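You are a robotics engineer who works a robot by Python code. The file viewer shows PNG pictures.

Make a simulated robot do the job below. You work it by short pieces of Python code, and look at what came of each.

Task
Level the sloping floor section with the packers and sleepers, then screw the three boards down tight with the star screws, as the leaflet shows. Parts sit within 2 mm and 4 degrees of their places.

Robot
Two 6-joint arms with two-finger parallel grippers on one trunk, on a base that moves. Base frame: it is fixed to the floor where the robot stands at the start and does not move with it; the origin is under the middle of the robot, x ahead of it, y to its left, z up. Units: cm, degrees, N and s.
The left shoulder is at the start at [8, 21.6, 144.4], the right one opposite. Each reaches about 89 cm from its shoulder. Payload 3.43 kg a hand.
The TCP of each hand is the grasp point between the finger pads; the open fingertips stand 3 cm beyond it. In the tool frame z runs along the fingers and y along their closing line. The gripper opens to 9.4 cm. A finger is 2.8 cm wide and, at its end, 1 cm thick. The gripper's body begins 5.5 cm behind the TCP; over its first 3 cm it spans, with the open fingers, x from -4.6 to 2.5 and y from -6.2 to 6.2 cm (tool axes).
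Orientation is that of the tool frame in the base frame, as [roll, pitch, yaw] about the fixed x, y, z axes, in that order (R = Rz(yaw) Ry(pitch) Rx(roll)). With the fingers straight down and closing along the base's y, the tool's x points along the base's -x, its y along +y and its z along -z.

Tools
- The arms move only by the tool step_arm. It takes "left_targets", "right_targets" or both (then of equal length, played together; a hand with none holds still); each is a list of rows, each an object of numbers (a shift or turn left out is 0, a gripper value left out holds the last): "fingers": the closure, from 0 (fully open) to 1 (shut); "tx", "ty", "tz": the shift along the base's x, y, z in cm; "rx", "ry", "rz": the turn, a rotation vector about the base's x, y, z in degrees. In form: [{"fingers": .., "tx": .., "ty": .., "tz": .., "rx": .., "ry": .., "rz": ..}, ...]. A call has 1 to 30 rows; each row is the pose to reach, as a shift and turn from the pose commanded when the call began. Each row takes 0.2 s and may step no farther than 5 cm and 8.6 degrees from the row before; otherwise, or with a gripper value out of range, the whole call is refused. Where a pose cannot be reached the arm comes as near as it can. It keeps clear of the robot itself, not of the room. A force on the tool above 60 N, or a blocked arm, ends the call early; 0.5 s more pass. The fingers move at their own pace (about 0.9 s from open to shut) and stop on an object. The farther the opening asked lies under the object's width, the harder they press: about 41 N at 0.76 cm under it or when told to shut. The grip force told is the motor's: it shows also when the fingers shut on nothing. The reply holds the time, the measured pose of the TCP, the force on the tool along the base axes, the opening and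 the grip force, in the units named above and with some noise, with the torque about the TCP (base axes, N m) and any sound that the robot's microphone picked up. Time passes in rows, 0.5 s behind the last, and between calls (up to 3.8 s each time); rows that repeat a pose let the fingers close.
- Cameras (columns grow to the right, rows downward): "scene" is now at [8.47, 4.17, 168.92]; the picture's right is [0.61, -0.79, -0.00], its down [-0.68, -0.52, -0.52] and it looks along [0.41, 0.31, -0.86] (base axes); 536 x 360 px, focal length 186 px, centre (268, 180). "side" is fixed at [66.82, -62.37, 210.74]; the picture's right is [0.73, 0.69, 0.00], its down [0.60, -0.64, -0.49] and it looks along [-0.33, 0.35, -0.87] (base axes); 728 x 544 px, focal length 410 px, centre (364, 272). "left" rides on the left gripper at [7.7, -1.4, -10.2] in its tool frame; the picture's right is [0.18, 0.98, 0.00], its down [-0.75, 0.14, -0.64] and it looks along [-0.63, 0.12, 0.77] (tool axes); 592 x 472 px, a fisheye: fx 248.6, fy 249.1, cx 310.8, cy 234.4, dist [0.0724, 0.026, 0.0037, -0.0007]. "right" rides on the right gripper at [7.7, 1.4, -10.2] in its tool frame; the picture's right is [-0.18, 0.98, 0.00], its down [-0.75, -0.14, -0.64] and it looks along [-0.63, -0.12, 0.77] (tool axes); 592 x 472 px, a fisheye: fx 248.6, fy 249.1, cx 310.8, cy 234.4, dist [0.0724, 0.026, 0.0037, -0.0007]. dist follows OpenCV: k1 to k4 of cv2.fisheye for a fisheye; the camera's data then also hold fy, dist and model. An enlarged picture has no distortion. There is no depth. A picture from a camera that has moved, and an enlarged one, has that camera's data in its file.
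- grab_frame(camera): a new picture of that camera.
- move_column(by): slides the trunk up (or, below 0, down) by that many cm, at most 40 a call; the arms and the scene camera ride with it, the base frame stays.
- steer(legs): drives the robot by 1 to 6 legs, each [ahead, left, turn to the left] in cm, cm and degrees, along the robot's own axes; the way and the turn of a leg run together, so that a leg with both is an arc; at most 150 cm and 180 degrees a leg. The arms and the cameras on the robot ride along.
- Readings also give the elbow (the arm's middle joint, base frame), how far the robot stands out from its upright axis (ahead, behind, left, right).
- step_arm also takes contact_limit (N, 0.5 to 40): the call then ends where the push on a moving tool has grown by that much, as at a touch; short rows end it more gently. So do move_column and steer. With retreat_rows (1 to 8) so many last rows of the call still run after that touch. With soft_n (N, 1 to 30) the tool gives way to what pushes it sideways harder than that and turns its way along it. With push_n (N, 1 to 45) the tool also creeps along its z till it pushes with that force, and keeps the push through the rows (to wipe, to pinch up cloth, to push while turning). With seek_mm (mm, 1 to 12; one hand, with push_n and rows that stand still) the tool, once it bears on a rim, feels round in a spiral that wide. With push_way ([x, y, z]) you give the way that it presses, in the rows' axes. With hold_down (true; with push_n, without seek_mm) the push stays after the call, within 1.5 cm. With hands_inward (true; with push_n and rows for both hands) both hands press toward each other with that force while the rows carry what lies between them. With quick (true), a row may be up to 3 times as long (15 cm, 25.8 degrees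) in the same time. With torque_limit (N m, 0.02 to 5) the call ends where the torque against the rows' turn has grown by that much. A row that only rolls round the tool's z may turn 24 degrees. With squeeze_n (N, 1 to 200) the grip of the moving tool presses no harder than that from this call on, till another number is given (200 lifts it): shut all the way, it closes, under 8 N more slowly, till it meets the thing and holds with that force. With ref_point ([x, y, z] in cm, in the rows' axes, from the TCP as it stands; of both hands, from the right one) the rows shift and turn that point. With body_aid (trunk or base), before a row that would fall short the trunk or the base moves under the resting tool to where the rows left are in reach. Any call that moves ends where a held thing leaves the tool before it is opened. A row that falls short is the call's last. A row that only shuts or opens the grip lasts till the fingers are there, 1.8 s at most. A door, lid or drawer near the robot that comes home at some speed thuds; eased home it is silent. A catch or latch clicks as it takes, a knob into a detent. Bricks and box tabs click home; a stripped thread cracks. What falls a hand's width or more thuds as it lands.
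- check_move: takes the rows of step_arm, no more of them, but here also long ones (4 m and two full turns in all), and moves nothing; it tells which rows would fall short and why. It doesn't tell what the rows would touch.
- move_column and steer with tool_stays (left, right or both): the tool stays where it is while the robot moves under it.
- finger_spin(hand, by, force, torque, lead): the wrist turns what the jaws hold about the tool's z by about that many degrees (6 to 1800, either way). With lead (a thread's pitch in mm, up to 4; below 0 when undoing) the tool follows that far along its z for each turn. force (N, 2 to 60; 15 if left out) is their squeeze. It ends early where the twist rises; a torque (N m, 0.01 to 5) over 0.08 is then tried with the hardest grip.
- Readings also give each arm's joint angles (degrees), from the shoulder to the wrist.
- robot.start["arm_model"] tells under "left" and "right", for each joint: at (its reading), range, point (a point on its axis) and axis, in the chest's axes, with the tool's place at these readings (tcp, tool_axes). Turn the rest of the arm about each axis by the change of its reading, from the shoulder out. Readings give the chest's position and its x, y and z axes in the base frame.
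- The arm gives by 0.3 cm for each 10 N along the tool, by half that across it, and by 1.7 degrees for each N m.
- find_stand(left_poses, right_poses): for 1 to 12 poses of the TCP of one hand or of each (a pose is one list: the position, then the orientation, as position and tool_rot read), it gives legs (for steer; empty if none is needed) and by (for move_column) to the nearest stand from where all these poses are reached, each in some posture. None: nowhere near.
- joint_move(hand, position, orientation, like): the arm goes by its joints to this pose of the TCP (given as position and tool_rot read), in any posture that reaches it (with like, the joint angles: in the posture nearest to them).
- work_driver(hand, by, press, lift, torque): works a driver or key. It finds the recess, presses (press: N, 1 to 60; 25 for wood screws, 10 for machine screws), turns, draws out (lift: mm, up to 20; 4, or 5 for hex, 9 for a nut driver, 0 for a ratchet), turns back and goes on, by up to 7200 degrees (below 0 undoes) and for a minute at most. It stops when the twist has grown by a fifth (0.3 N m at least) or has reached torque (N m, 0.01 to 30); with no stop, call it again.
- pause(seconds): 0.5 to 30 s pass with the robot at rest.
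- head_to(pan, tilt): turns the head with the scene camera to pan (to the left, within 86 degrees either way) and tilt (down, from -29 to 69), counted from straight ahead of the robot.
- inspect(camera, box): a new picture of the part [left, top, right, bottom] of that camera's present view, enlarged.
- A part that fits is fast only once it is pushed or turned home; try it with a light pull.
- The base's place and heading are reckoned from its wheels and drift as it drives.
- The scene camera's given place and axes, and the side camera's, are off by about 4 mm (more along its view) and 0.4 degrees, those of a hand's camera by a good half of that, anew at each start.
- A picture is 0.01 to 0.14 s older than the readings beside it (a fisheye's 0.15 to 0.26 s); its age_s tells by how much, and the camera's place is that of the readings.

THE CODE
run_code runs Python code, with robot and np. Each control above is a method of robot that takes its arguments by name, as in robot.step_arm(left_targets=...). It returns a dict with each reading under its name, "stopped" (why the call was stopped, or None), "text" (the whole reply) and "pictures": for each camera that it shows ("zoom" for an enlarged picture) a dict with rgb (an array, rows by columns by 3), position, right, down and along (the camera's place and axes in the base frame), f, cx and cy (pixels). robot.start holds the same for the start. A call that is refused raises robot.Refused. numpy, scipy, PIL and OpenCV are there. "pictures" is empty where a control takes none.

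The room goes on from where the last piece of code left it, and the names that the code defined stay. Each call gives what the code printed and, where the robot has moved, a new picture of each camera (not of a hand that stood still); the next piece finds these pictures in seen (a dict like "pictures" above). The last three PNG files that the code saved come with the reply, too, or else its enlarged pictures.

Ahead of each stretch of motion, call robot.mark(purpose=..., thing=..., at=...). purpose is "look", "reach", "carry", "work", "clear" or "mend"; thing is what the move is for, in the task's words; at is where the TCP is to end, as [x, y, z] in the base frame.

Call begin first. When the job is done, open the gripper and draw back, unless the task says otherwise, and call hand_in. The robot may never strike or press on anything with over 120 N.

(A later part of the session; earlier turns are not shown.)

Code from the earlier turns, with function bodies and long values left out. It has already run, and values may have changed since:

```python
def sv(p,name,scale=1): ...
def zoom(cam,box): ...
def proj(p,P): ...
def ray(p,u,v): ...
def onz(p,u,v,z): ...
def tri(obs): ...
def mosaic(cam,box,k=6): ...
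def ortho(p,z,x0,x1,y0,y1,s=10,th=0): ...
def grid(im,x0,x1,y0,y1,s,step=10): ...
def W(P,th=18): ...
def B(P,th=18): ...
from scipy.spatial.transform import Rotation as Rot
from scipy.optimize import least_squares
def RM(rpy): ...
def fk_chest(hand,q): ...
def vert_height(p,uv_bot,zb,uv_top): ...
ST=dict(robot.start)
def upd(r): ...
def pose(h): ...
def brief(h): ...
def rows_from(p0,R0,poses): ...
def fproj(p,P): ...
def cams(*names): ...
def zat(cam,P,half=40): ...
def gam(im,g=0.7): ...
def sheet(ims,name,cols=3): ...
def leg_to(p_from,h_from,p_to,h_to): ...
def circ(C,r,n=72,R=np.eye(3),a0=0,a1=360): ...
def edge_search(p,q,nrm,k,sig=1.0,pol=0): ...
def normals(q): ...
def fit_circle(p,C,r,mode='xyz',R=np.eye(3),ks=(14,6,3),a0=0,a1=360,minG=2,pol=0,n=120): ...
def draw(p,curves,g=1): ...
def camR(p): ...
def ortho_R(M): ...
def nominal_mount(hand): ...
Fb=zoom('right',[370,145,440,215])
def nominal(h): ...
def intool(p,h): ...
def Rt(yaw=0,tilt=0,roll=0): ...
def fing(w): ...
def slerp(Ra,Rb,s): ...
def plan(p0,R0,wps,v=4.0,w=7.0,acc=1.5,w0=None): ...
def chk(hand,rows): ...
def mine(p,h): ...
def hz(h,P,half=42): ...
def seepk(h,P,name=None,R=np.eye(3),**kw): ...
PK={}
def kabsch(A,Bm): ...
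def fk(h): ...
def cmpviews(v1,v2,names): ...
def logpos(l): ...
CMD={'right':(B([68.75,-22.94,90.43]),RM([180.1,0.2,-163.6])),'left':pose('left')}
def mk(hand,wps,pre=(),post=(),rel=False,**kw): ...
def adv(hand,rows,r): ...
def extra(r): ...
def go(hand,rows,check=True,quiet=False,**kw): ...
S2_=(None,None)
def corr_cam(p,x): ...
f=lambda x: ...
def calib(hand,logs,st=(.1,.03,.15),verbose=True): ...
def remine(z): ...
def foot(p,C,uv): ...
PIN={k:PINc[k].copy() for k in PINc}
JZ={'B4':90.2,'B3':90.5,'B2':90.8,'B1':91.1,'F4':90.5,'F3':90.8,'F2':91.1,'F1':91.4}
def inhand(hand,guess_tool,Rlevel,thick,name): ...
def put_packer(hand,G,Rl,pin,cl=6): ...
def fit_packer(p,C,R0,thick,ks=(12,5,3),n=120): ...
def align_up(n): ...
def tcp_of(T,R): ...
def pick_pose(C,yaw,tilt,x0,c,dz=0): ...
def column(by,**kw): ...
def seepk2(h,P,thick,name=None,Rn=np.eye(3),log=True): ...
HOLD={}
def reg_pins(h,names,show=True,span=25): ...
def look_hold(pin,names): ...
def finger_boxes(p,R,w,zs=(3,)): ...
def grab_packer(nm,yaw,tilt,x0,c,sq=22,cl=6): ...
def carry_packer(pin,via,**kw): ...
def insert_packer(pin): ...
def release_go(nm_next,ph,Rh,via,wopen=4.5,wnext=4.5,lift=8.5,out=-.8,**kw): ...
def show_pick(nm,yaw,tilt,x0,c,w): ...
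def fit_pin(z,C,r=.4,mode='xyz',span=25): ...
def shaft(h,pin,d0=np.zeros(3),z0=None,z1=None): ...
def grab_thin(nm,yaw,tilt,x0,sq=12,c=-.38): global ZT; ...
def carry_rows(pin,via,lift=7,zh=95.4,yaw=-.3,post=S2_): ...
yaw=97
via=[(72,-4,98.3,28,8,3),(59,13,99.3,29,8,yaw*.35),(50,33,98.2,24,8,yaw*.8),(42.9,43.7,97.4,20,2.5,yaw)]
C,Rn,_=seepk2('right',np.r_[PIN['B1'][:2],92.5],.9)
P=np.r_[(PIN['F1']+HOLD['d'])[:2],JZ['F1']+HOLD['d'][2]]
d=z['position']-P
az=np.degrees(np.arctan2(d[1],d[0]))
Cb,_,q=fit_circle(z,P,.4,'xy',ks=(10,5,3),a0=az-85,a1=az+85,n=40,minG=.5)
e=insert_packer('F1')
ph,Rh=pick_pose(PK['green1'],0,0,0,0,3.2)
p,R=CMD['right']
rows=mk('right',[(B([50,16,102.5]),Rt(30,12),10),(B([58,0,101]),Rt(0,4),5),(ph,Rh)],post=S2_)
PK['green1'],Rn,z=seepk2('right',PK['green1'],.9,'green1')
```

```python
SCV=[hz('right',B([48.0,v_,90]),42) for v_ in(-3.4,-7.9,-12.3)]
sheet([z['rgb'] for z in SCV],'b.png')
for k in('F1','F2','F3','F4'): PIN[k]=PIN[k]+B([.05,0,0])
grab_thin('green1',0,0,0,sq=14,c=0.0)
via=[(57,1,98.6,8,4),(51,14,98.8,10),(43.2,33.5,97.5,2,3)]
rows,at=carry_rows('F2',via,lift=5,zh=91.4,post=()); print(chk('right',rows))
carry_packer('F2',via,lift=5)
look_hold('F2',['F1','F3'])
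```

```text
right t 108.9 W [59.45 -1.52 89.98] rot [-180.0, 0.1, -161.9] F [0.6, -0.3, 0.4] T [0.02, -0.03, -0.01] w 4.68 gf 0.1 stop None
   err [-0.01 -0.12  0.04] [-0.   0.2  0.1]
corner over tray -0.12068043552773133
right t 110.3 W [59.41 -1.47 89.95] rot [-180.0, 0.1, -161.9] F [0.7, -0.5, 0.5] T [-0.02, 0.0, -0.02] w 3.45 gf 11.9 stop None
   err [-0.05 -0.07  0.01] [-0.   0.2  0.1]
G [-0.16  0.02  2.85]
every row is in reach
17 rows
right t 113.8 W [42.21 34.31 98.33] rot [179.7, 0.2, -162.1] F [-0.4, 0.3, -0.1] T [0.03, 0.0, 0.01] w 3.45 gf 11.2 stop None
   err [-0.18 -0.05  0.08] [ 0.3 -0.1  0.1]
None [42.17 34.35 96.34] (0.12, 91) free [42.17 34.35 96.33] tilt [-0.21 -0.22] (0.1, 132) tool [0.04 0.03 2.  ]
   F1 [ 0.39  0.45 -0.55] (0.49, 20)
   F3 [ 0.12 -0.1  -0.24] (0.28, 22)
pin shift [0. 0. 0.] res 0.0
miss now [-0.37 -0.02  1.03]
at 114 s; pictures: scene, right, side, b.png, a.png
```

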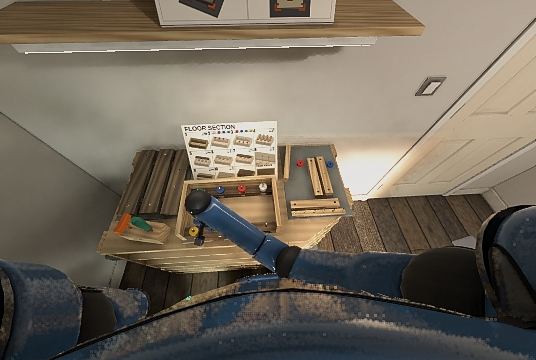

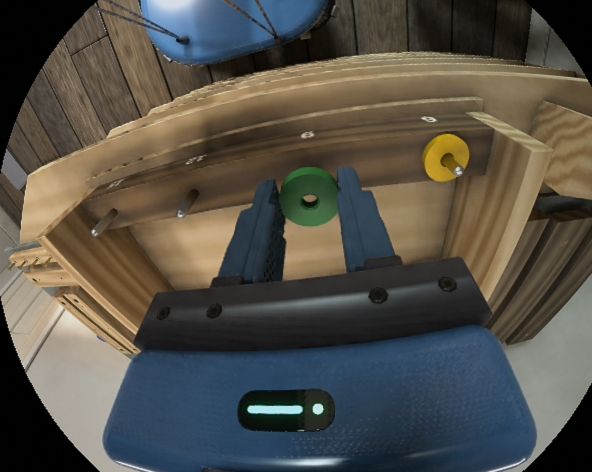

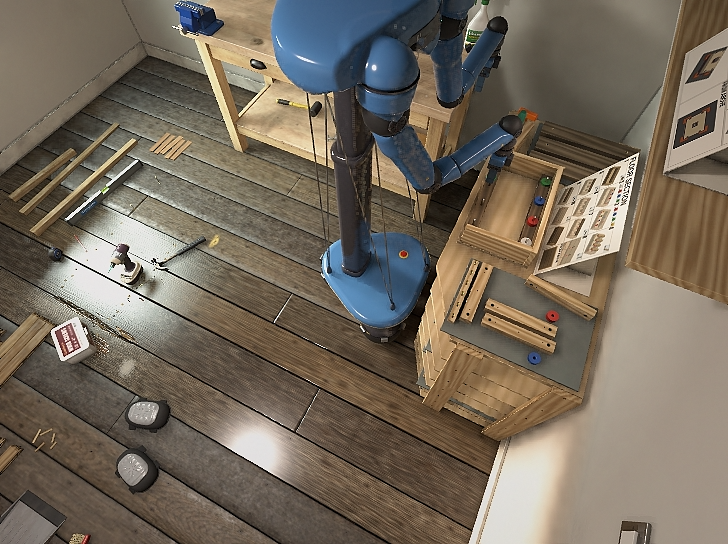

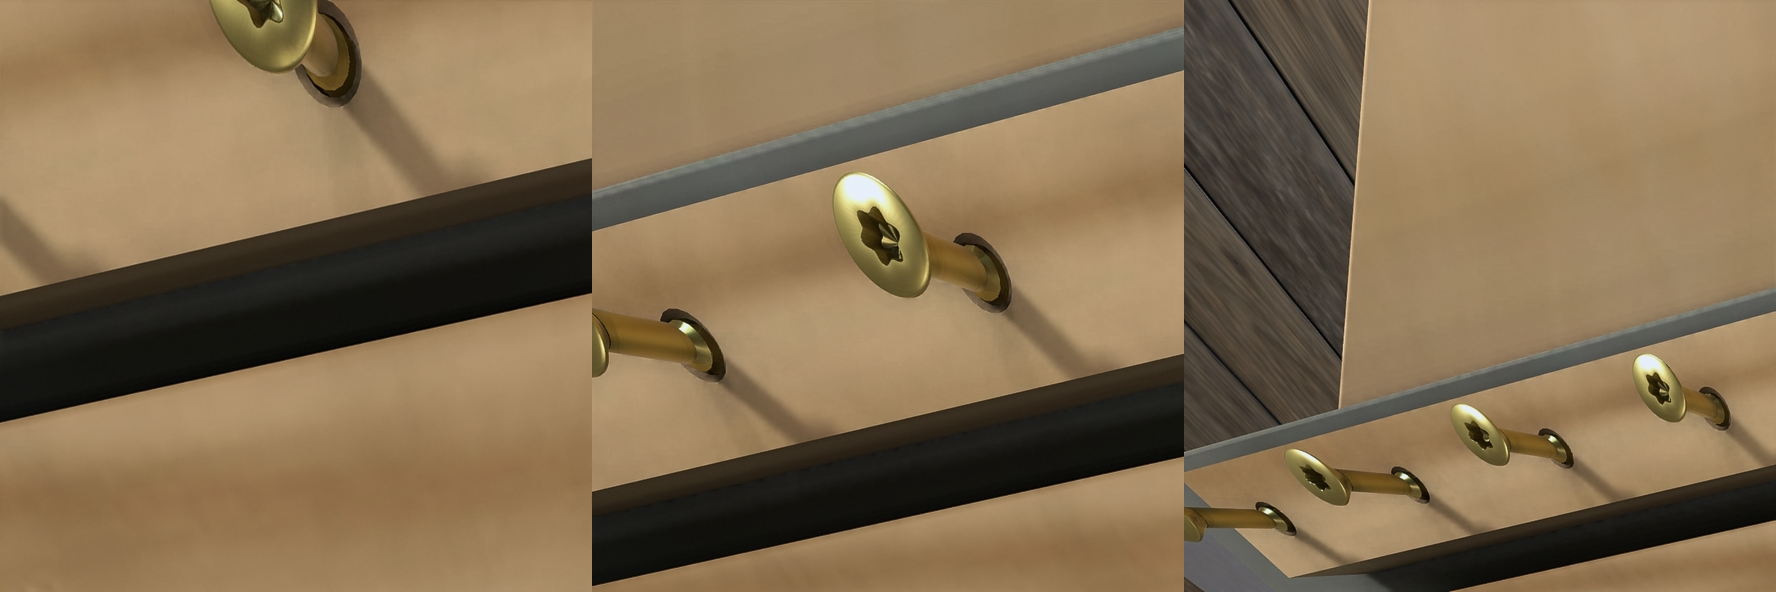

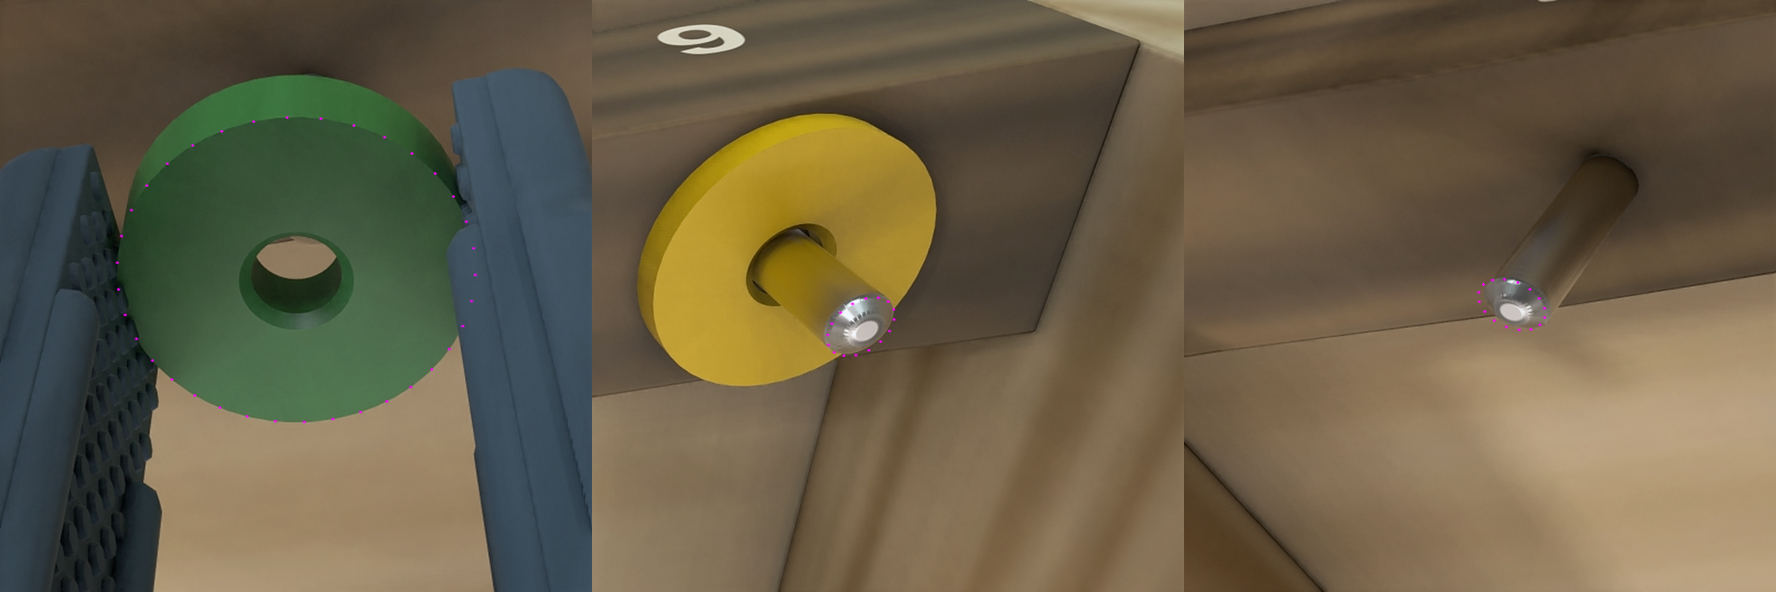

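```python
SEAT={'B4':1.8,'B3':1.5,'B2':1.2,'B1':.9,'F1':.6}
def reg_pins(h,names,span=12):
    ob=[];ims=[];d0=np.zeros(3);ds=[]
    for k in names:
        if k in SEAT:
            P=np.r_[PIN[k][:2],92.5]; z=hz(h,P,50); C,_,q=fit_circle(z,P,1.8,ks=(45,20,8,3)); C,Rn,q=fit_packer(z,C,np.eye(3),SEAT[k],ks=(6,3))
            print('   packer',k,W(C-P),q)
            if q[1]>110: ds.append(C-P); ob.append((P,C,z['position'],.04,.006))
    if ds: d0=np.mean(ds,0)
    for k in names:
        z=hz(h,PIN[k],42); C,_,q=fit_pin(z,PIN[k]+d0,span=span if ds else 40); print('   pin',k,W(C-PIN[k]),q); ims.append(draw(z,[circ(C,.4,16)],.8))
        if q[1]>=35 and np.linalg.norm(C-PIN[k]-d0)<.6: ob.append((PIN[k],C,z['position'],0,.015))
    assert ob
    def f(x):
        out=[x/.3]
        for P,C,o,s0,sd in ob:
            L=np.linalg.norm(C-o);d=(C-o)/L;e=P+x-C;ea=e@d; out.append((e-ea*d)/(s0+.0012*L)+ea*d/(s0+sd*L))
        return np.concatenate(out)
    s=least_squares(f,np.zeros(3)); print('pin shift',W(s.x),'res',np.abs(s.fun).max().round(1))
    return s.x,ims
look_hold('F2',['F1','F3'])
```

```text
None [42.17 34.35 96.33] (0.11, 93) free [42.17 34.35 96.33] tilt [-0.25 -0.19] (0.1, 133) tool [0.04 0.03 2.  ]
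   packer F1 [ 0.09  0.17 -0.06] (0.08, 148)
   pin F1 [ 0.06  0.11 -0.08] (0.15, 46)
   pin F3 [ 0.07  0.05 -0.16] (0.13, 46)
pin shift [ 0.05  0.11 -0.08] res 0.9
miss now [-0.42 -0.13  1.11]
at 114 s; pictures: a.png
```

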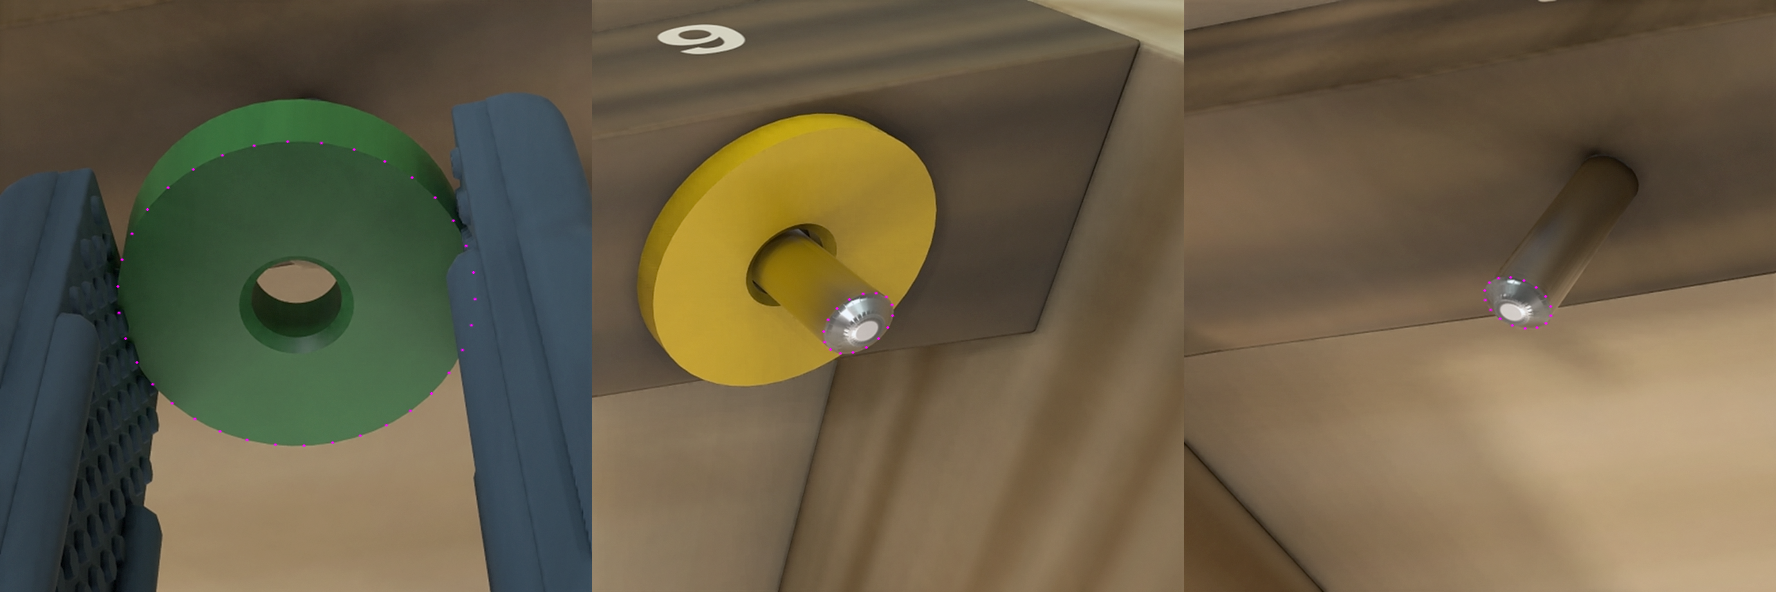

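```python
for uv in [(988-592,318),(1085-592,325)]:
    q=intool(Fb,'right'); d=ray(q,*uv);o=q['position']; print('step',o+d*(1.4-o[0])/d[0])
e=insert_packer('F2'); assert abs(e)<.35; SEAT['F2']=.9
ZT=87.07; PK['blue1']=B([74.8,-23.2,88.27])
ph,Rh=pick_pose(PK['blue1'],-1.8,14,0.4,0,3.4)
release_go('blue packer',ph,Rh,[(43.5,33.5,98.5,4,3),(54,10,99,10),(70,-18,95.5,14,5)],wopen=4.5,wnext=4.15)
PK['blue1'],Rn,z=seepk2('right',PK['blue1'],1.2,'blue1')
zz=show_pick('blue1',-1.8,14,.4,0,4.15);
```

```text
step [1.4  5.79 0.36]
step [1.4  6.29 0.09]
right t 116.0 W [42.71 34.41 94.5 ] rot [-180.0, -0.1, -161.9] F [0.9, -1.6, 8.3] T [-0.06, 0.02, 0.03] w 3.45 gf 11.5 stop None
   err [-0.1  -0.09  0.4 ] [ 0.19 -0.05  0.3 ]
packer bottom [42.67 34.43 91.6 ] miss [ 0.07 -0.05  0.08]
24 rows
right t 123.0 W [ 74.54 -23.23  93.63] rot [-179.9, 14.0, -163.9] F [0.1, 0.0, 0.5] T [0.0, 0.0, 0.02] w 4.27 gf 0.1 stop None
   err [ 0.08 -0.04 -0.09] [-0.1   0.   -0.12]
blue1 [ 74.77 -23.13  88.34] (0.22, 116) free [ 74.79 -23.14  88.31] tilt [-0.34 -0.1 ] (0.09, 154) tool [1.04 0.11 5.22]
at 123 s; pictures: scene, right, side, a.png
```

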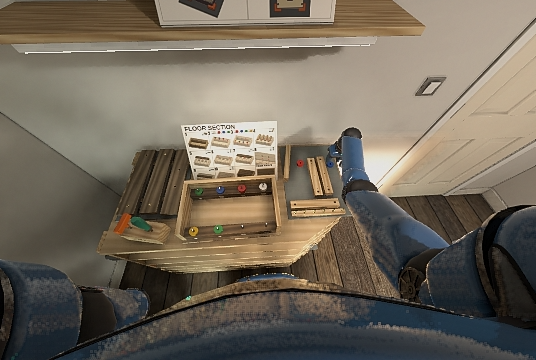

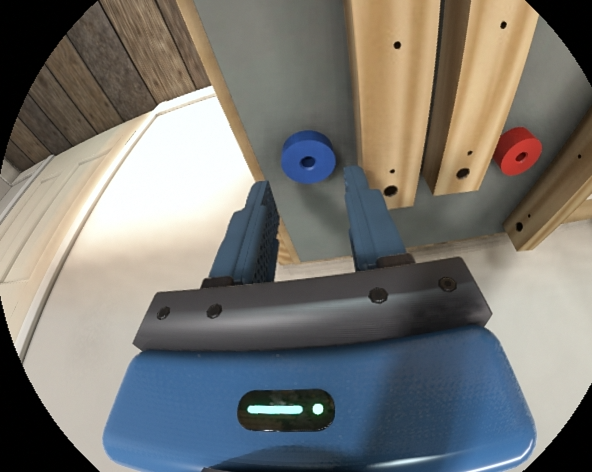

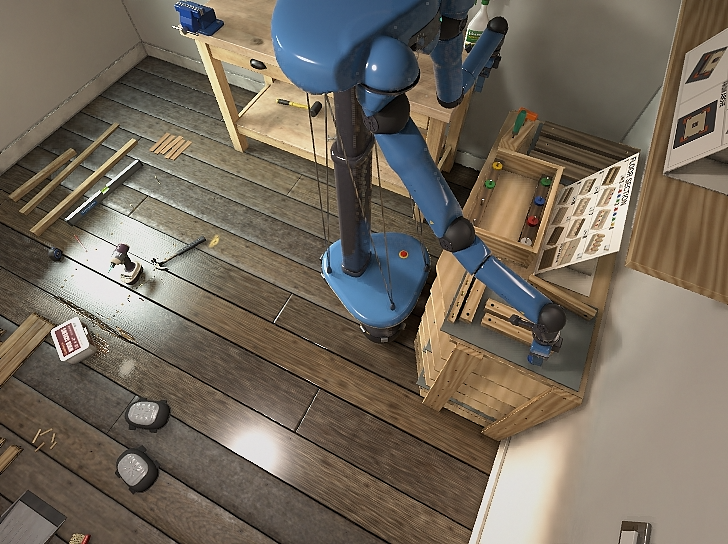

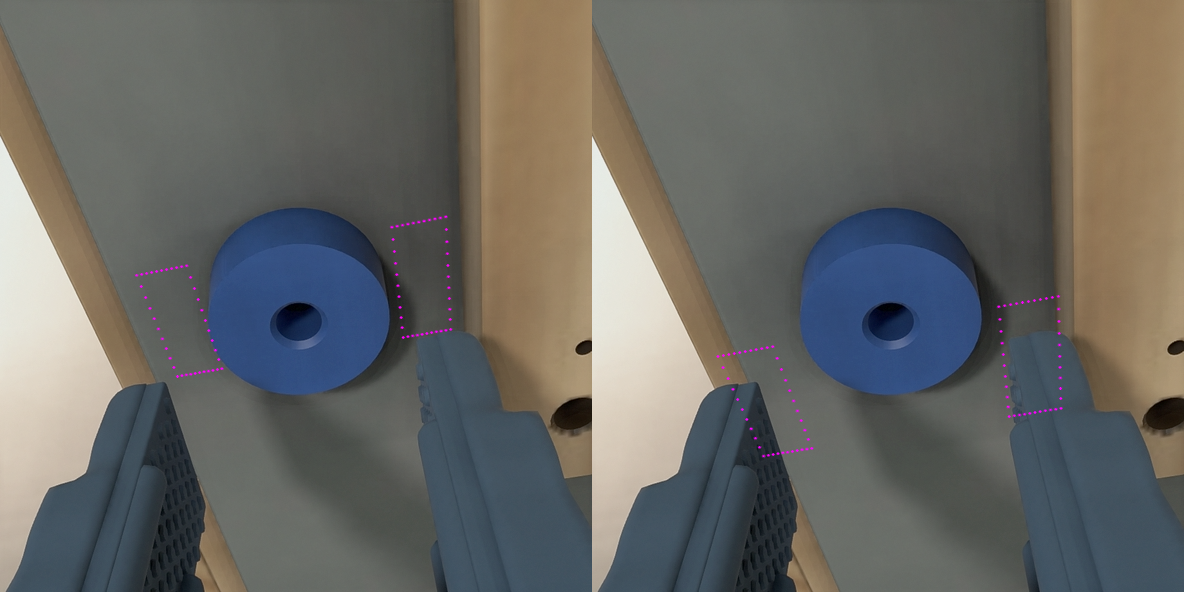

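```python
ZT=PK['blue1'][2]-1.2; PK['blue1']=PK['blue1']+B([0,-.07,0])
grab_packer('blue1',-1.8,14,.4,.12,sq=16,cl=4)
via=[(66,-12,97.5,14),(54,10,98.8,14),(43.3,23.6,97.5,14,3)]
rows,at=carry_rows('F3',via,lift=5,zh=91.1,post=()); print(chk('right',rows))
carry_packer('F3',via,lift=5)
look_hold('F3',['F2','F4'])
```

```text
right t 125.1 W [ 74.23 -23.12  90.41] rot [-179.9, 14.0, -163.9] F [-0.7, 0.0, -0.2] T [0.03, 0.0, 0.0] w 4.27 gf 0.0 stop None
   err [-0.15  0.04 -0.16] [-0.19  0.01 -0.25]
right t 125.8 W [ 74.27 -23.12  90.38] rot [-179.9, 13.9, -163.9] F [0.0, -0.4, -0.6] T [0.03, -0.01, -0.03] w 3.41 gf 14.2 stop None
   err [-0.11  0.03 -0.19] [-0.19  0.11 -0.25]
every row is in reach
21 rows
right t 130.1 W [41.98 24.49 98.66] rot [179.9, 14.0, -162.4] F [-0.1, 0.3, -0.4] T [0.01, 0.01, -0.01] w 3.41 gf 13.4 stop None
   err [ 0.01  0.12 -0.01] [ 0.19 -0.1   0.05]
None [42.47 24.52 96.53] (0.13, 94) free [42.5  24.52 96.51] tilt [-0.3  -0.19] (0.11, 135) tool [0.02 0.03 2.21]
   packer F2 [0.11 0.12 0.01] (0.07, 149)
   pin F2 [ 0.12  0.15 -0.09] (0.27, 53)
   pin F4 [0.06 0.11 0.01] (0.14, 50)
pin shift [ 0.07  0.1  -0.01] res 0.6
miss now [-0.06  0.05  0.92]
at 130 s; pictures: scene, right, side, a.png
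```

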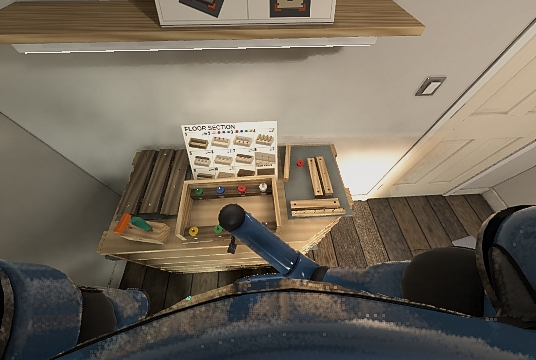

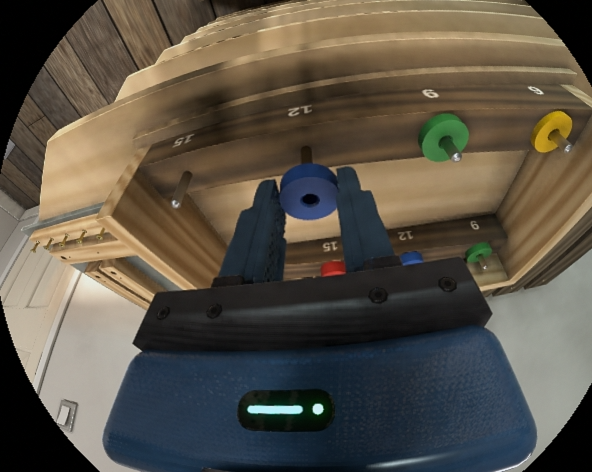

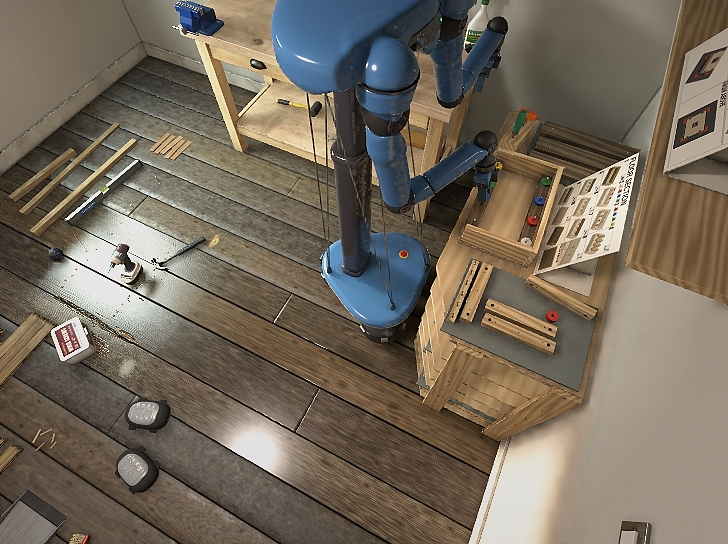

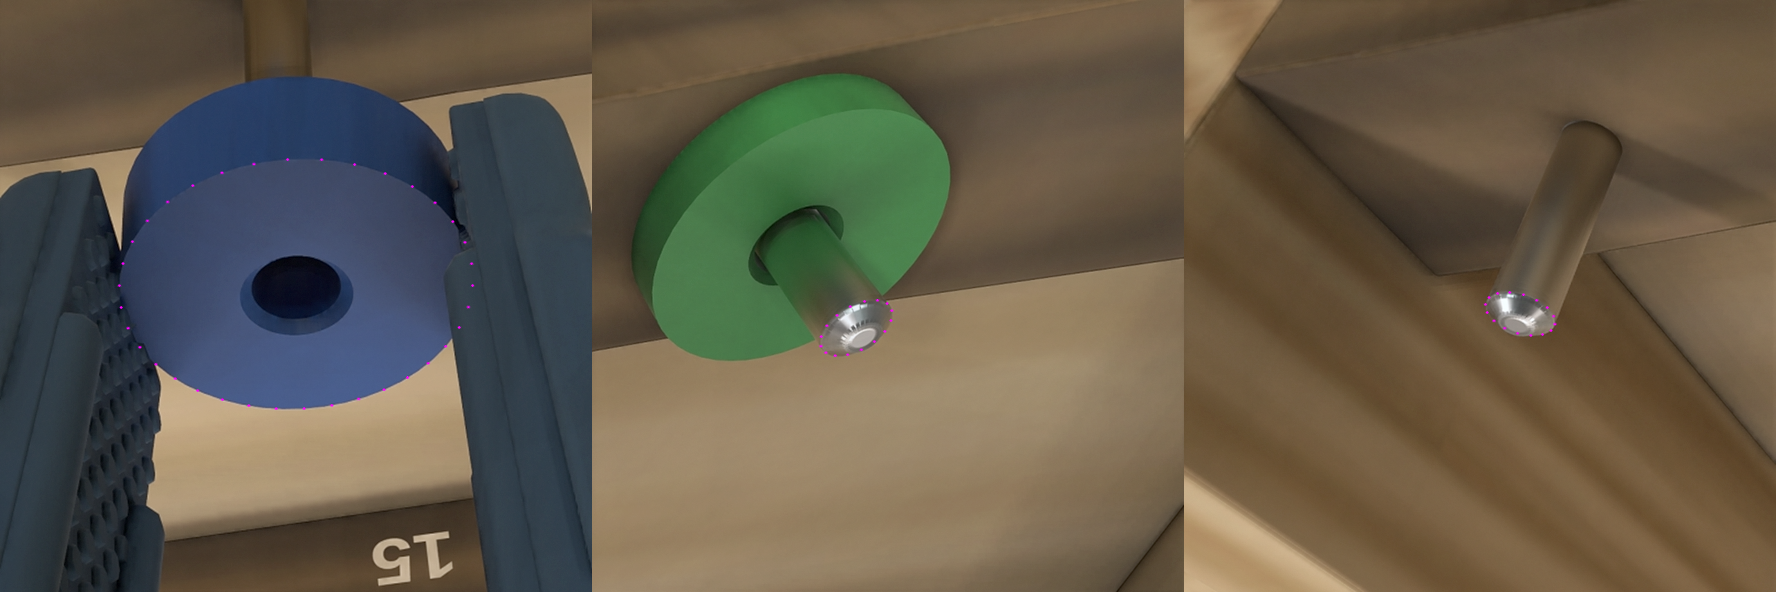

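```python
e=insert_packer('F3'); assert abs(e)<.35; SEAT['F3']=1.2
ZT=87.07; PK['red1']=B([76.8,-6.95,88.57])
ph,Rh=pick_pose(PK['red1'],-1.8,12,0.3,0,3.4)
release_go('red packer',ph,Rh,[(43.5,23.5,98.8,14,3),(54,9,99,13),(71,-5.5,96.5,12,5)],wopen=4.4,wnext=4.4)
PK['red1'],Rn,z=seepk2('right',PK['red1'],1.5,'red1')
zz=show_pick('red1',-1.8,12,.3,0,4.4);
```

```text
right t 132.4 W [42.1  24.47 94.54] rot [-179.7, 13.7, -162.3] F [-0.9, 0.2, 6.0] T [0.03, 0.01, 0.0] w 3.39 gf 13.0 stop None
   err [0.05 0.14 0.14] [-0.   -0.1   0.05]
packer bottom [42.61 24.48 91.18] miss [ 0.04  0.01 -0.11]
19 rows
right t 137.5 W [76.37 -7.21 93.74] rot [-179.9, 11.7, -164.2] F [0.8, -0.2, 0.4] T [0.01, 0.01, -0.03] w 4.37 gf 0.0 stop None
   err [-0.1  -0.27  0.04] [-0.09  0.3  -0.42]
red1 [76.78 -7.11 88.57] (0.19, 116) free [76.8  -7.11 88.54] tilt [-0.34  0.11] (0.08, 156) tool [0.64 0.12 5.18]
at 138 s; pictures: scene, right, side, a.png
```

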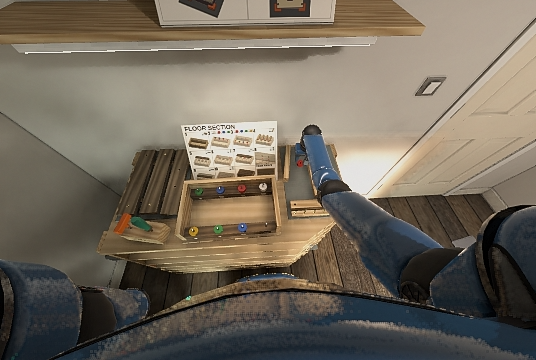

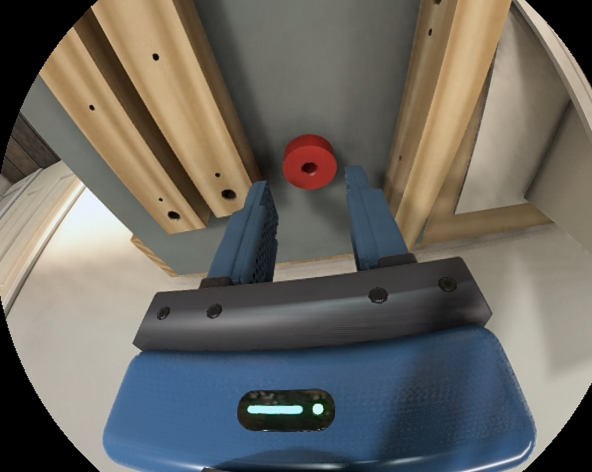

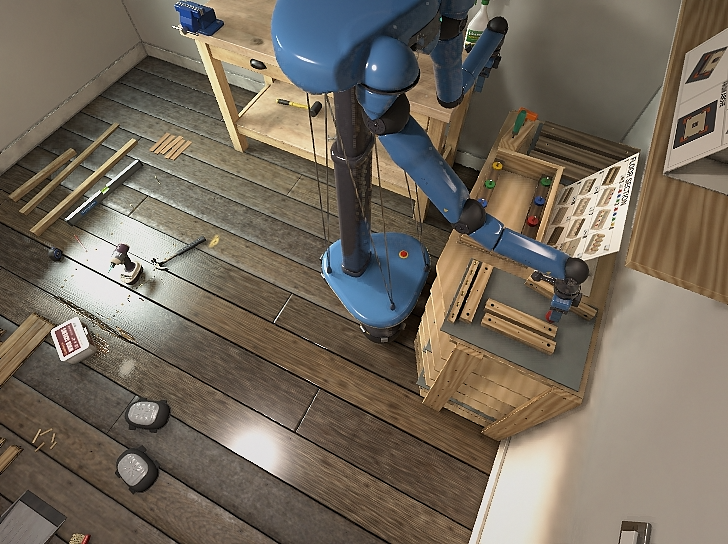

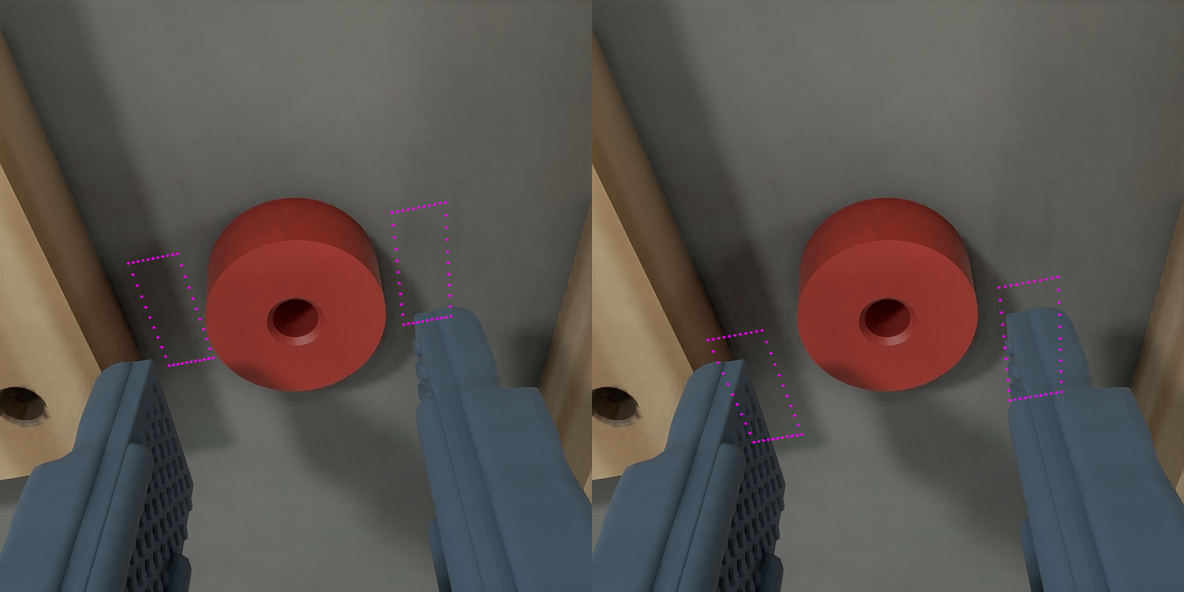

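```python
ZT=PK['red1'][2]-1.5
grab_packer('red1',-1.8,12,.3,.25,sq=18,cl=5)
via=[(62,0,98.3,13),(43.5,14.6,98.8,12,2.5)]
rows,at=carry_rows('F4',via,lift=6,zh=90.8,post=()); print(chk('right',rows))
carry_packer('F4',via,lift=6)
look_hold('F4',['F3','F2'])
s,o,z=shaft('right','F4',HOLD['d'])
```

```text
right t 139.3 W [76.65 -6.88 90.43] rot [180.0, 12.1, -163.7] F [0.1, -0.3, 0.5] T [0.03, -0.03, -0.02] w 4.37 gf 0.0 stop None
   err [ 0.09 -0.05 -0.04] [-0.09  0.2  -0.32]
right t 140.5 W [76.64 -6.85 90.44] rot [180.0, 12.2, -163.7] F [-0.2, 0.3, 0.7] T [-0.01, 0.02, 0.02] w 3.4 gf 16.2 stop None
   err [ 0.08 -0.02 -0.03] [-0.09  0.1  -0.32]
every row is in reach
17 rows
right t 144.0 W [42.12 14.4  98.71] rot [-179.7, 12.1, -162.2] F [-0.3, 1.1, 0.3] T [-0.03, -0.01, -0.02] w 3.4 gf 15.5 stop None
   err [-0.17  0.04 -0.09] [-0.29  0.1  -0.06]
None [42.28 14.43 96.83] (0.17, 97) free [42.31 14.42 96.8 ] tilt [-0.16  0.37] (0.11, 136) tool [0.22 0.03 1.91]
   packer F3 [ 0.06  0.17 -0.24] (0.08, 150)
   packer F2 [ 0.15  0.21 -0.29] (0.05, 147)
   pin F3 [ 0.1   0.17 -0.29] (0.16, 49)
   pin F2 [-0.03 -0.03 -0.16] (0.26, 51)
pin shift [ 0.08  0.15 -0.27] res 0.9
miss now [-0.22 -0.11  1.16]
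shaft offsets [-0.02 -0.04] along [0.14 0.99 0.  ]
at 144 s; pictures: scene, right, side, a.png
```

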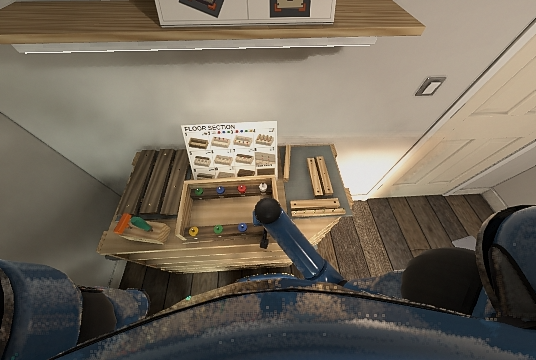

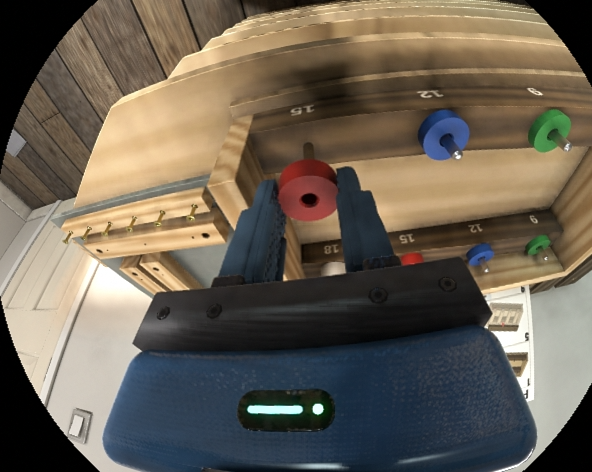

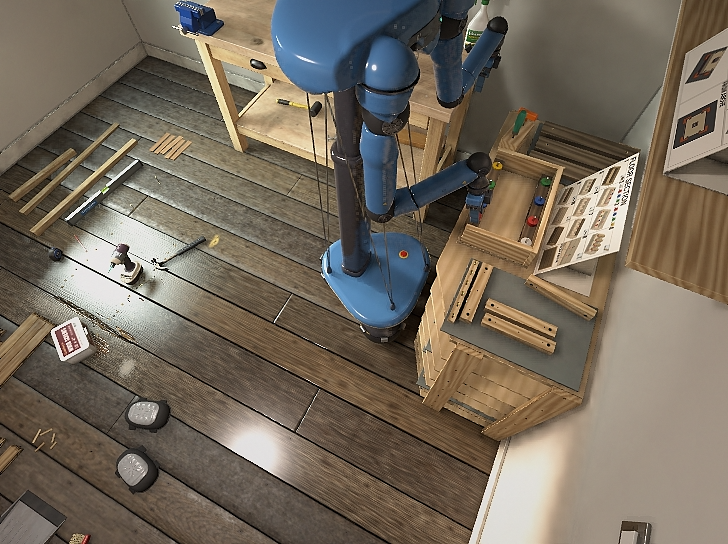

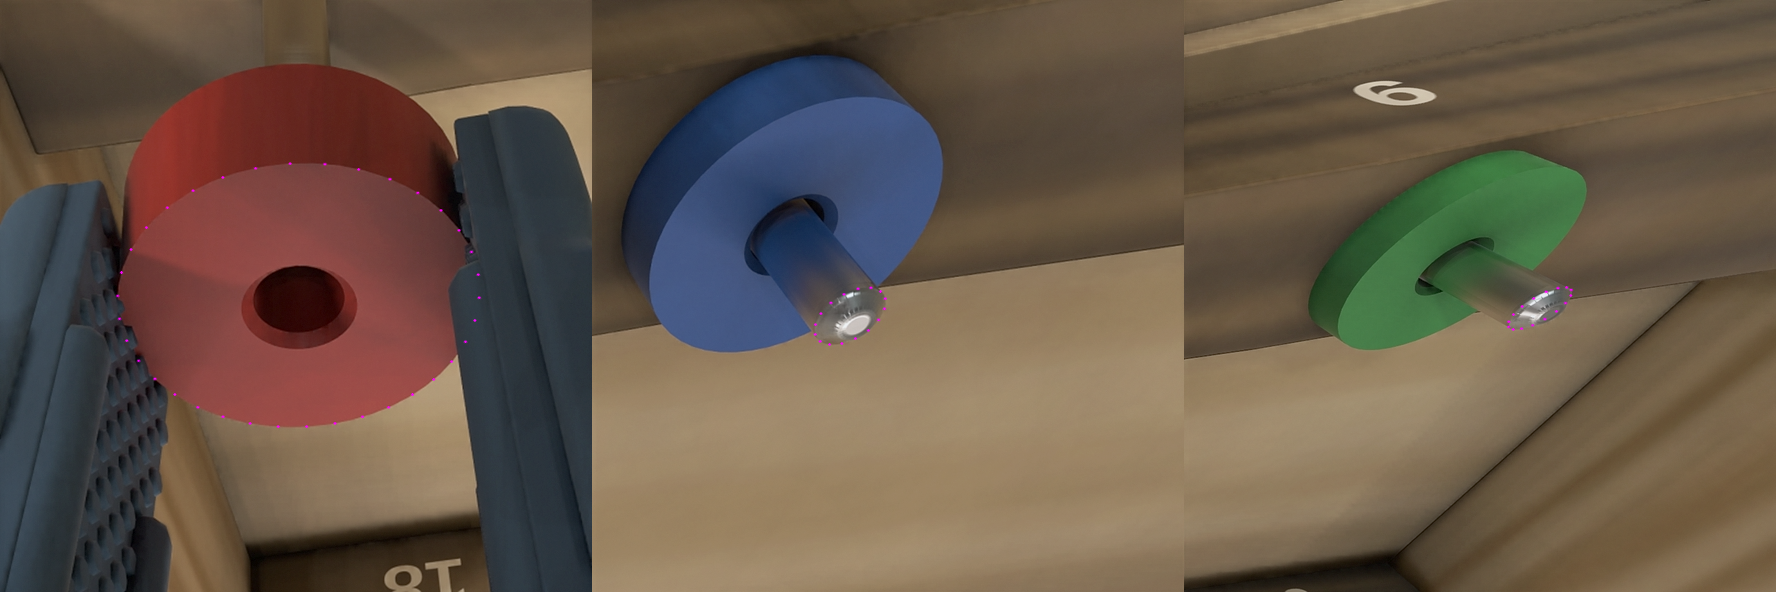

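```python
e=insert_packer('F4'); assert abs(e)<.4; SEAT['F4']=1.5
Rh=Rt(-1.85,0); ph=B([67.45,-12.4,89.6+1.5+3])
release_go('sleeper',ph,Rh,[(43.2,14.6,98.8,12,3),(54,3,98.8,9),(65,-10.5,95,2,4)],wopen=4.2,wnext=4.3)
VS=[hz('right',B(P),62) for P in([59,-12.2,89.6],[67.4,-12.4,89.6],[77,-12.6,89.6],[60,-17.4,89.6])]
sheet([z['rgb'] for z in VS],'a.png',2)
```

```text
right t 146.9 W [42.4  14.42 94.23] rot [179.7, 12.0, -162.4] F [-1.1, -1.2, 8.4] T [-0.07, -0.02, -0.04] w 3.32 gf 15.9 stop None
   err [-0.11 -0.02  0.24] [-0.08  0.04 -0.14]
packer bottom [42.59 14.47 90.82] miss [ 0.06 -0.06  0.08]
17 rows
right t 152.0 W [ 67.44 -12.42  94.17] rot [179.9, 0.1, -163.8] F [-0.7, -0.8, -0.3] T [0.0, 0.0, 0.01] w 4.25 gf 0.1 stop None
   err [-0.01 -0.02  0.07] [ 0.1  -0.1   0.05]
at 152 s; pictures: scene, right, side, a.png
```

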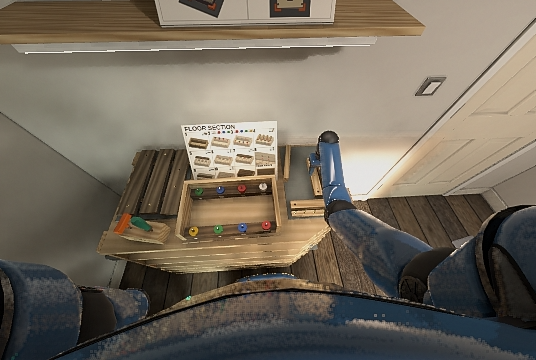

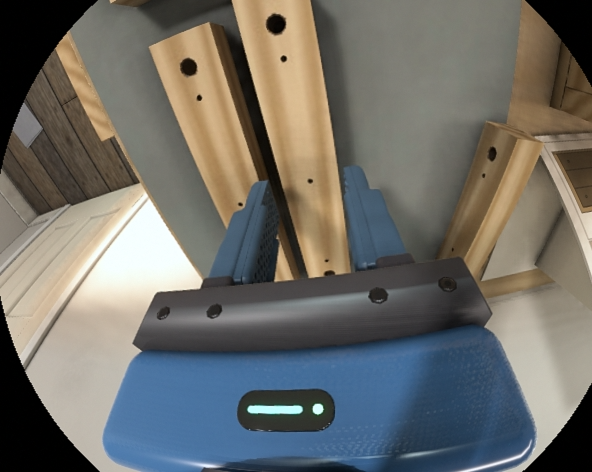

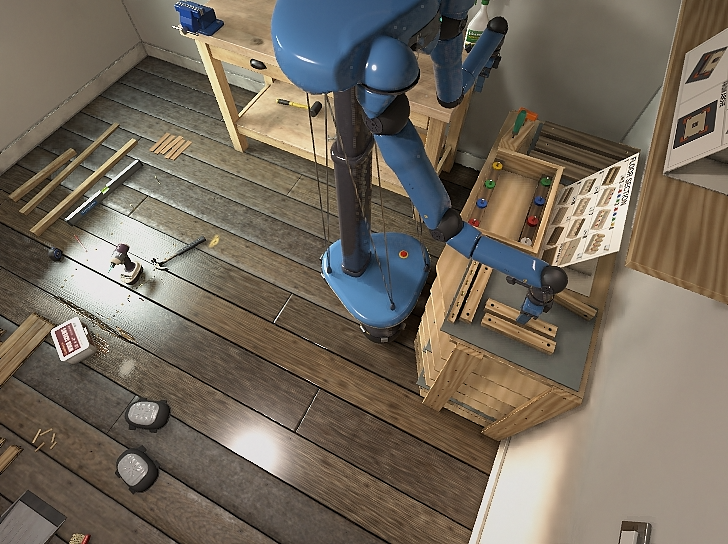

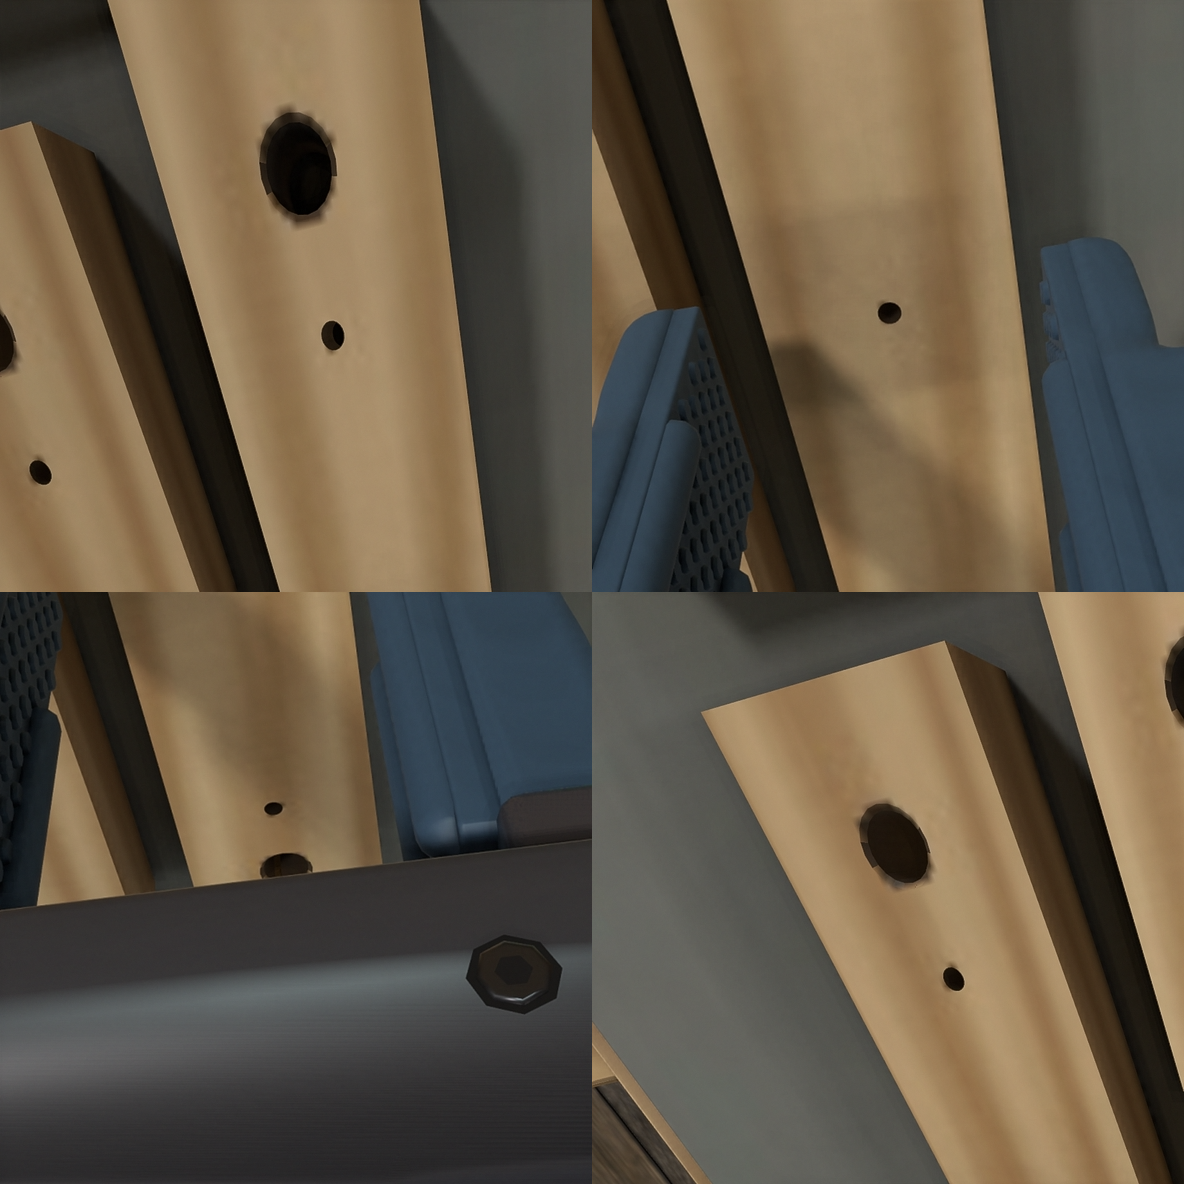

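```python
def seg(a,b,n): return np.linspace(np.array(a,float),np.array(b,float),n)
def occl(z,Pw,w,margin=.12):
    """True where the hand (fingers, body) hides the world points"""
    pp,RR=z['tcp']; o=RR.T@(z['position']-pp); P=(Pw-pp)@RR; d=P-o; hid=np.zeros(len(P),bool)
    boxes=[([-4.6,-6.2,-12],[2.5,6.2,-5.4])]
    for s in(-1,1):
        for (t,z0,z1) in((1.1,0,3.0),(1.6,-5.5,.4)):
            ys=sorted([s*(w/2),s*(w/2+t)]); boxes.append(([-1.4,ys[0],z0],[1.4,ys[1],z1]))
    for lo,hi in boxes:
        lo=np.array(lo)-margin;hi=np.array(hi)+margin
        with np.errstate(divide='ignore',invalid='ignore'):
            t0=(lo-o)/d;t1=(hi-o)/d
        tn=np.minimum(t0,t1).max(1);tf=np.maximum(t0,t1).min(1); hid|=(tn<tf)&(tn<1)&(tf>0)
    return hid
def fit_model(views,curves,C,R,prior=(1,1,1,3,3,3),ks=(20,8,3),w=None,extra=0,minG=2.5,sig_extra=1):
    """curves(e) -> list of (points in object frame, weight); pose (C,R); prior sigmas in object axes"""
    C0,R0=np.array(C,float),R.copy(); x=np.zeros(6+extra)
    un=lambda x:(C0+R0@x[:3],R0@Rot.from_rotvec(x[3:6],degrees=True).as_matrix(),x[6:])
    for k in ks:
        C,R,e=un(x); obs=[]
        for vi,z in enumerate(views):
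            for ci,(P,wt) in enumerate(curves(e)):
                Pw=P@R.T+C
                if np.any((Pw-z['position'])@z['along']<.5): 
                    ok0=(Pw-z['position'])@z['along']>.5
                else: ok0=np.ones(len(P),bool)
                q=proj(z,Pw); q[~ok0]=-1000; H_,W_=z['rgb'].shape[:2]
                m=ok0&(q[:,0]>k)&(q[:,0]<W_-k)&(q[:,1]>k)&(q[:,1]<H_-k)
                if 'tcp' in z and w is not None: m&=~occl(z,Pw,w)
                if m.sum()<3: continue
                size=np.ptp(q[m],axis=0).max()
                kk=min(k,max(3,size*.45))
                with np.errstate(invalid='ignore'): nr=np.nan_to_num(normals(q))
                E,G=edge_search(z,q[m],nr[m],kk); idx=np.where(m)[0][G>minG]
                if len(idx): obs.append((vi,ci,idx,E[G>minG],nr[idx],wt))
        def f(x):
            C,R,e=un(x); cs=curves(e)
            out=[np.sum((proj(views[vi],cs[ci][0][idx]@R.T+C)-E)*nr,1)*wt for vi,ci,idx,E,nr,wt in obs]
            return np.concatenate(out)
        fs=max(.5,k/6)
        def g(x):
            r=f(x); r=np.sign(r)*fs*np.sqrt(np.log1p((r/fs)**2))
            return np.concatenate([r,x[:6]/np.array(prior)*3,x[6:]/sig_extra*3])
        s=least_squares(g,x); x=s.x
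    r=np.abs(f(x)); C,R,e=un(x)
    return C,R,e,(round(float(np.median(r)),2),int((r<1).sum()),len(r))
SL=dict(L=22.7,w=3.8,pil=7.63)
def sleeper_curves(e=()):
    w=SL['w']/2+(e[0] if len(e) else 0); pil=SL['pil']+(e[1] if len(e)>1 else 0); L=SL['L']/2+(e[2] if len(e)>2 else 0)
    cs=[(seg([-11.2,s*w,0],[11.2,s*w,0],140),1) for s in(-1,1)]+[(seg([s*L,-1.7,0],[s*L,1.7,0],25),1) for s in(-1,1)]
    return cs+[(circ([x,0,0],.175,30),1) for x in(-pil,0,pil)]
def yawW(R): v=W(R[:,0]); return float(np.degrees(np.arctan2(v[1],v[0])))
def showfit(views,curves,C,R,name='a.png',cols=3,g=.8):
    sheet([draw(z,[P[::3][((P[::3]@R.T+C-z['position'])@z['along'])>.5]@R.T+C for P,_ in curves()],g) for z in views],name,cols)
def Rz(yaw): return Rot.from_euler('z',18+yaw,degrees=True).as_matrix()
w=ST['right_grip_width']
C,R,e,q=fit_model(VS[:3],sleeper_curves,B([67.45,-12.4,89.6]),Rz(-1.85),prior=(1,1,.001,.001,1,3),w=w,extra=2); print(W(C),yawW(R),W(R[:,2]),e,q); SB=(C,R)
C,R,e,q=fit_model(VS,sleeper_curves,B([68.1,-17.7,89.6]),Rz(-1.85),prior=(1,1,.001,1,1,3),w=w,extra=3); print(W(C),yawW(R),W(R[:,2]),e,q); SC=(C,R)
print('C in B frame',SB[1].T@(SC[0]-SB[0]))
for v in(0,3):
    C,R=(SB if v==0 else SC)
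    Ch,r_,q=fit_circle(VS[v],C+R@[-9.45,0,0],.58,'xyr',ks=(8,5,4),n=60); print('pin hole',R.T@(Ch-C),r_,q)
showfit(VS[:3],sleeper_curves,*SB)
```

```text
[ 67.41 -12.36  89.6 ] -1.6662753976623679 [-0.01  0.    1.  ] [ 0.01 -0.01] (0.09, 359, 359)
[ 68.1  -17.64  89.6 ] -1.626299686356458 [-0. -0.  1.] [ 0.01  0.01 -0.  ] (0.05, 243, 243)
C in B frame [ 0.85 -5.26 -0.01]
pin hole [-9.43  0.   -0.  ] 0.5255538284796881 (0.14, 51)
pin hole [-9.44 -0.   -0.  ] 0.5235889687403332 (0.2, 40)
at 152 s; pictures: a.png
```

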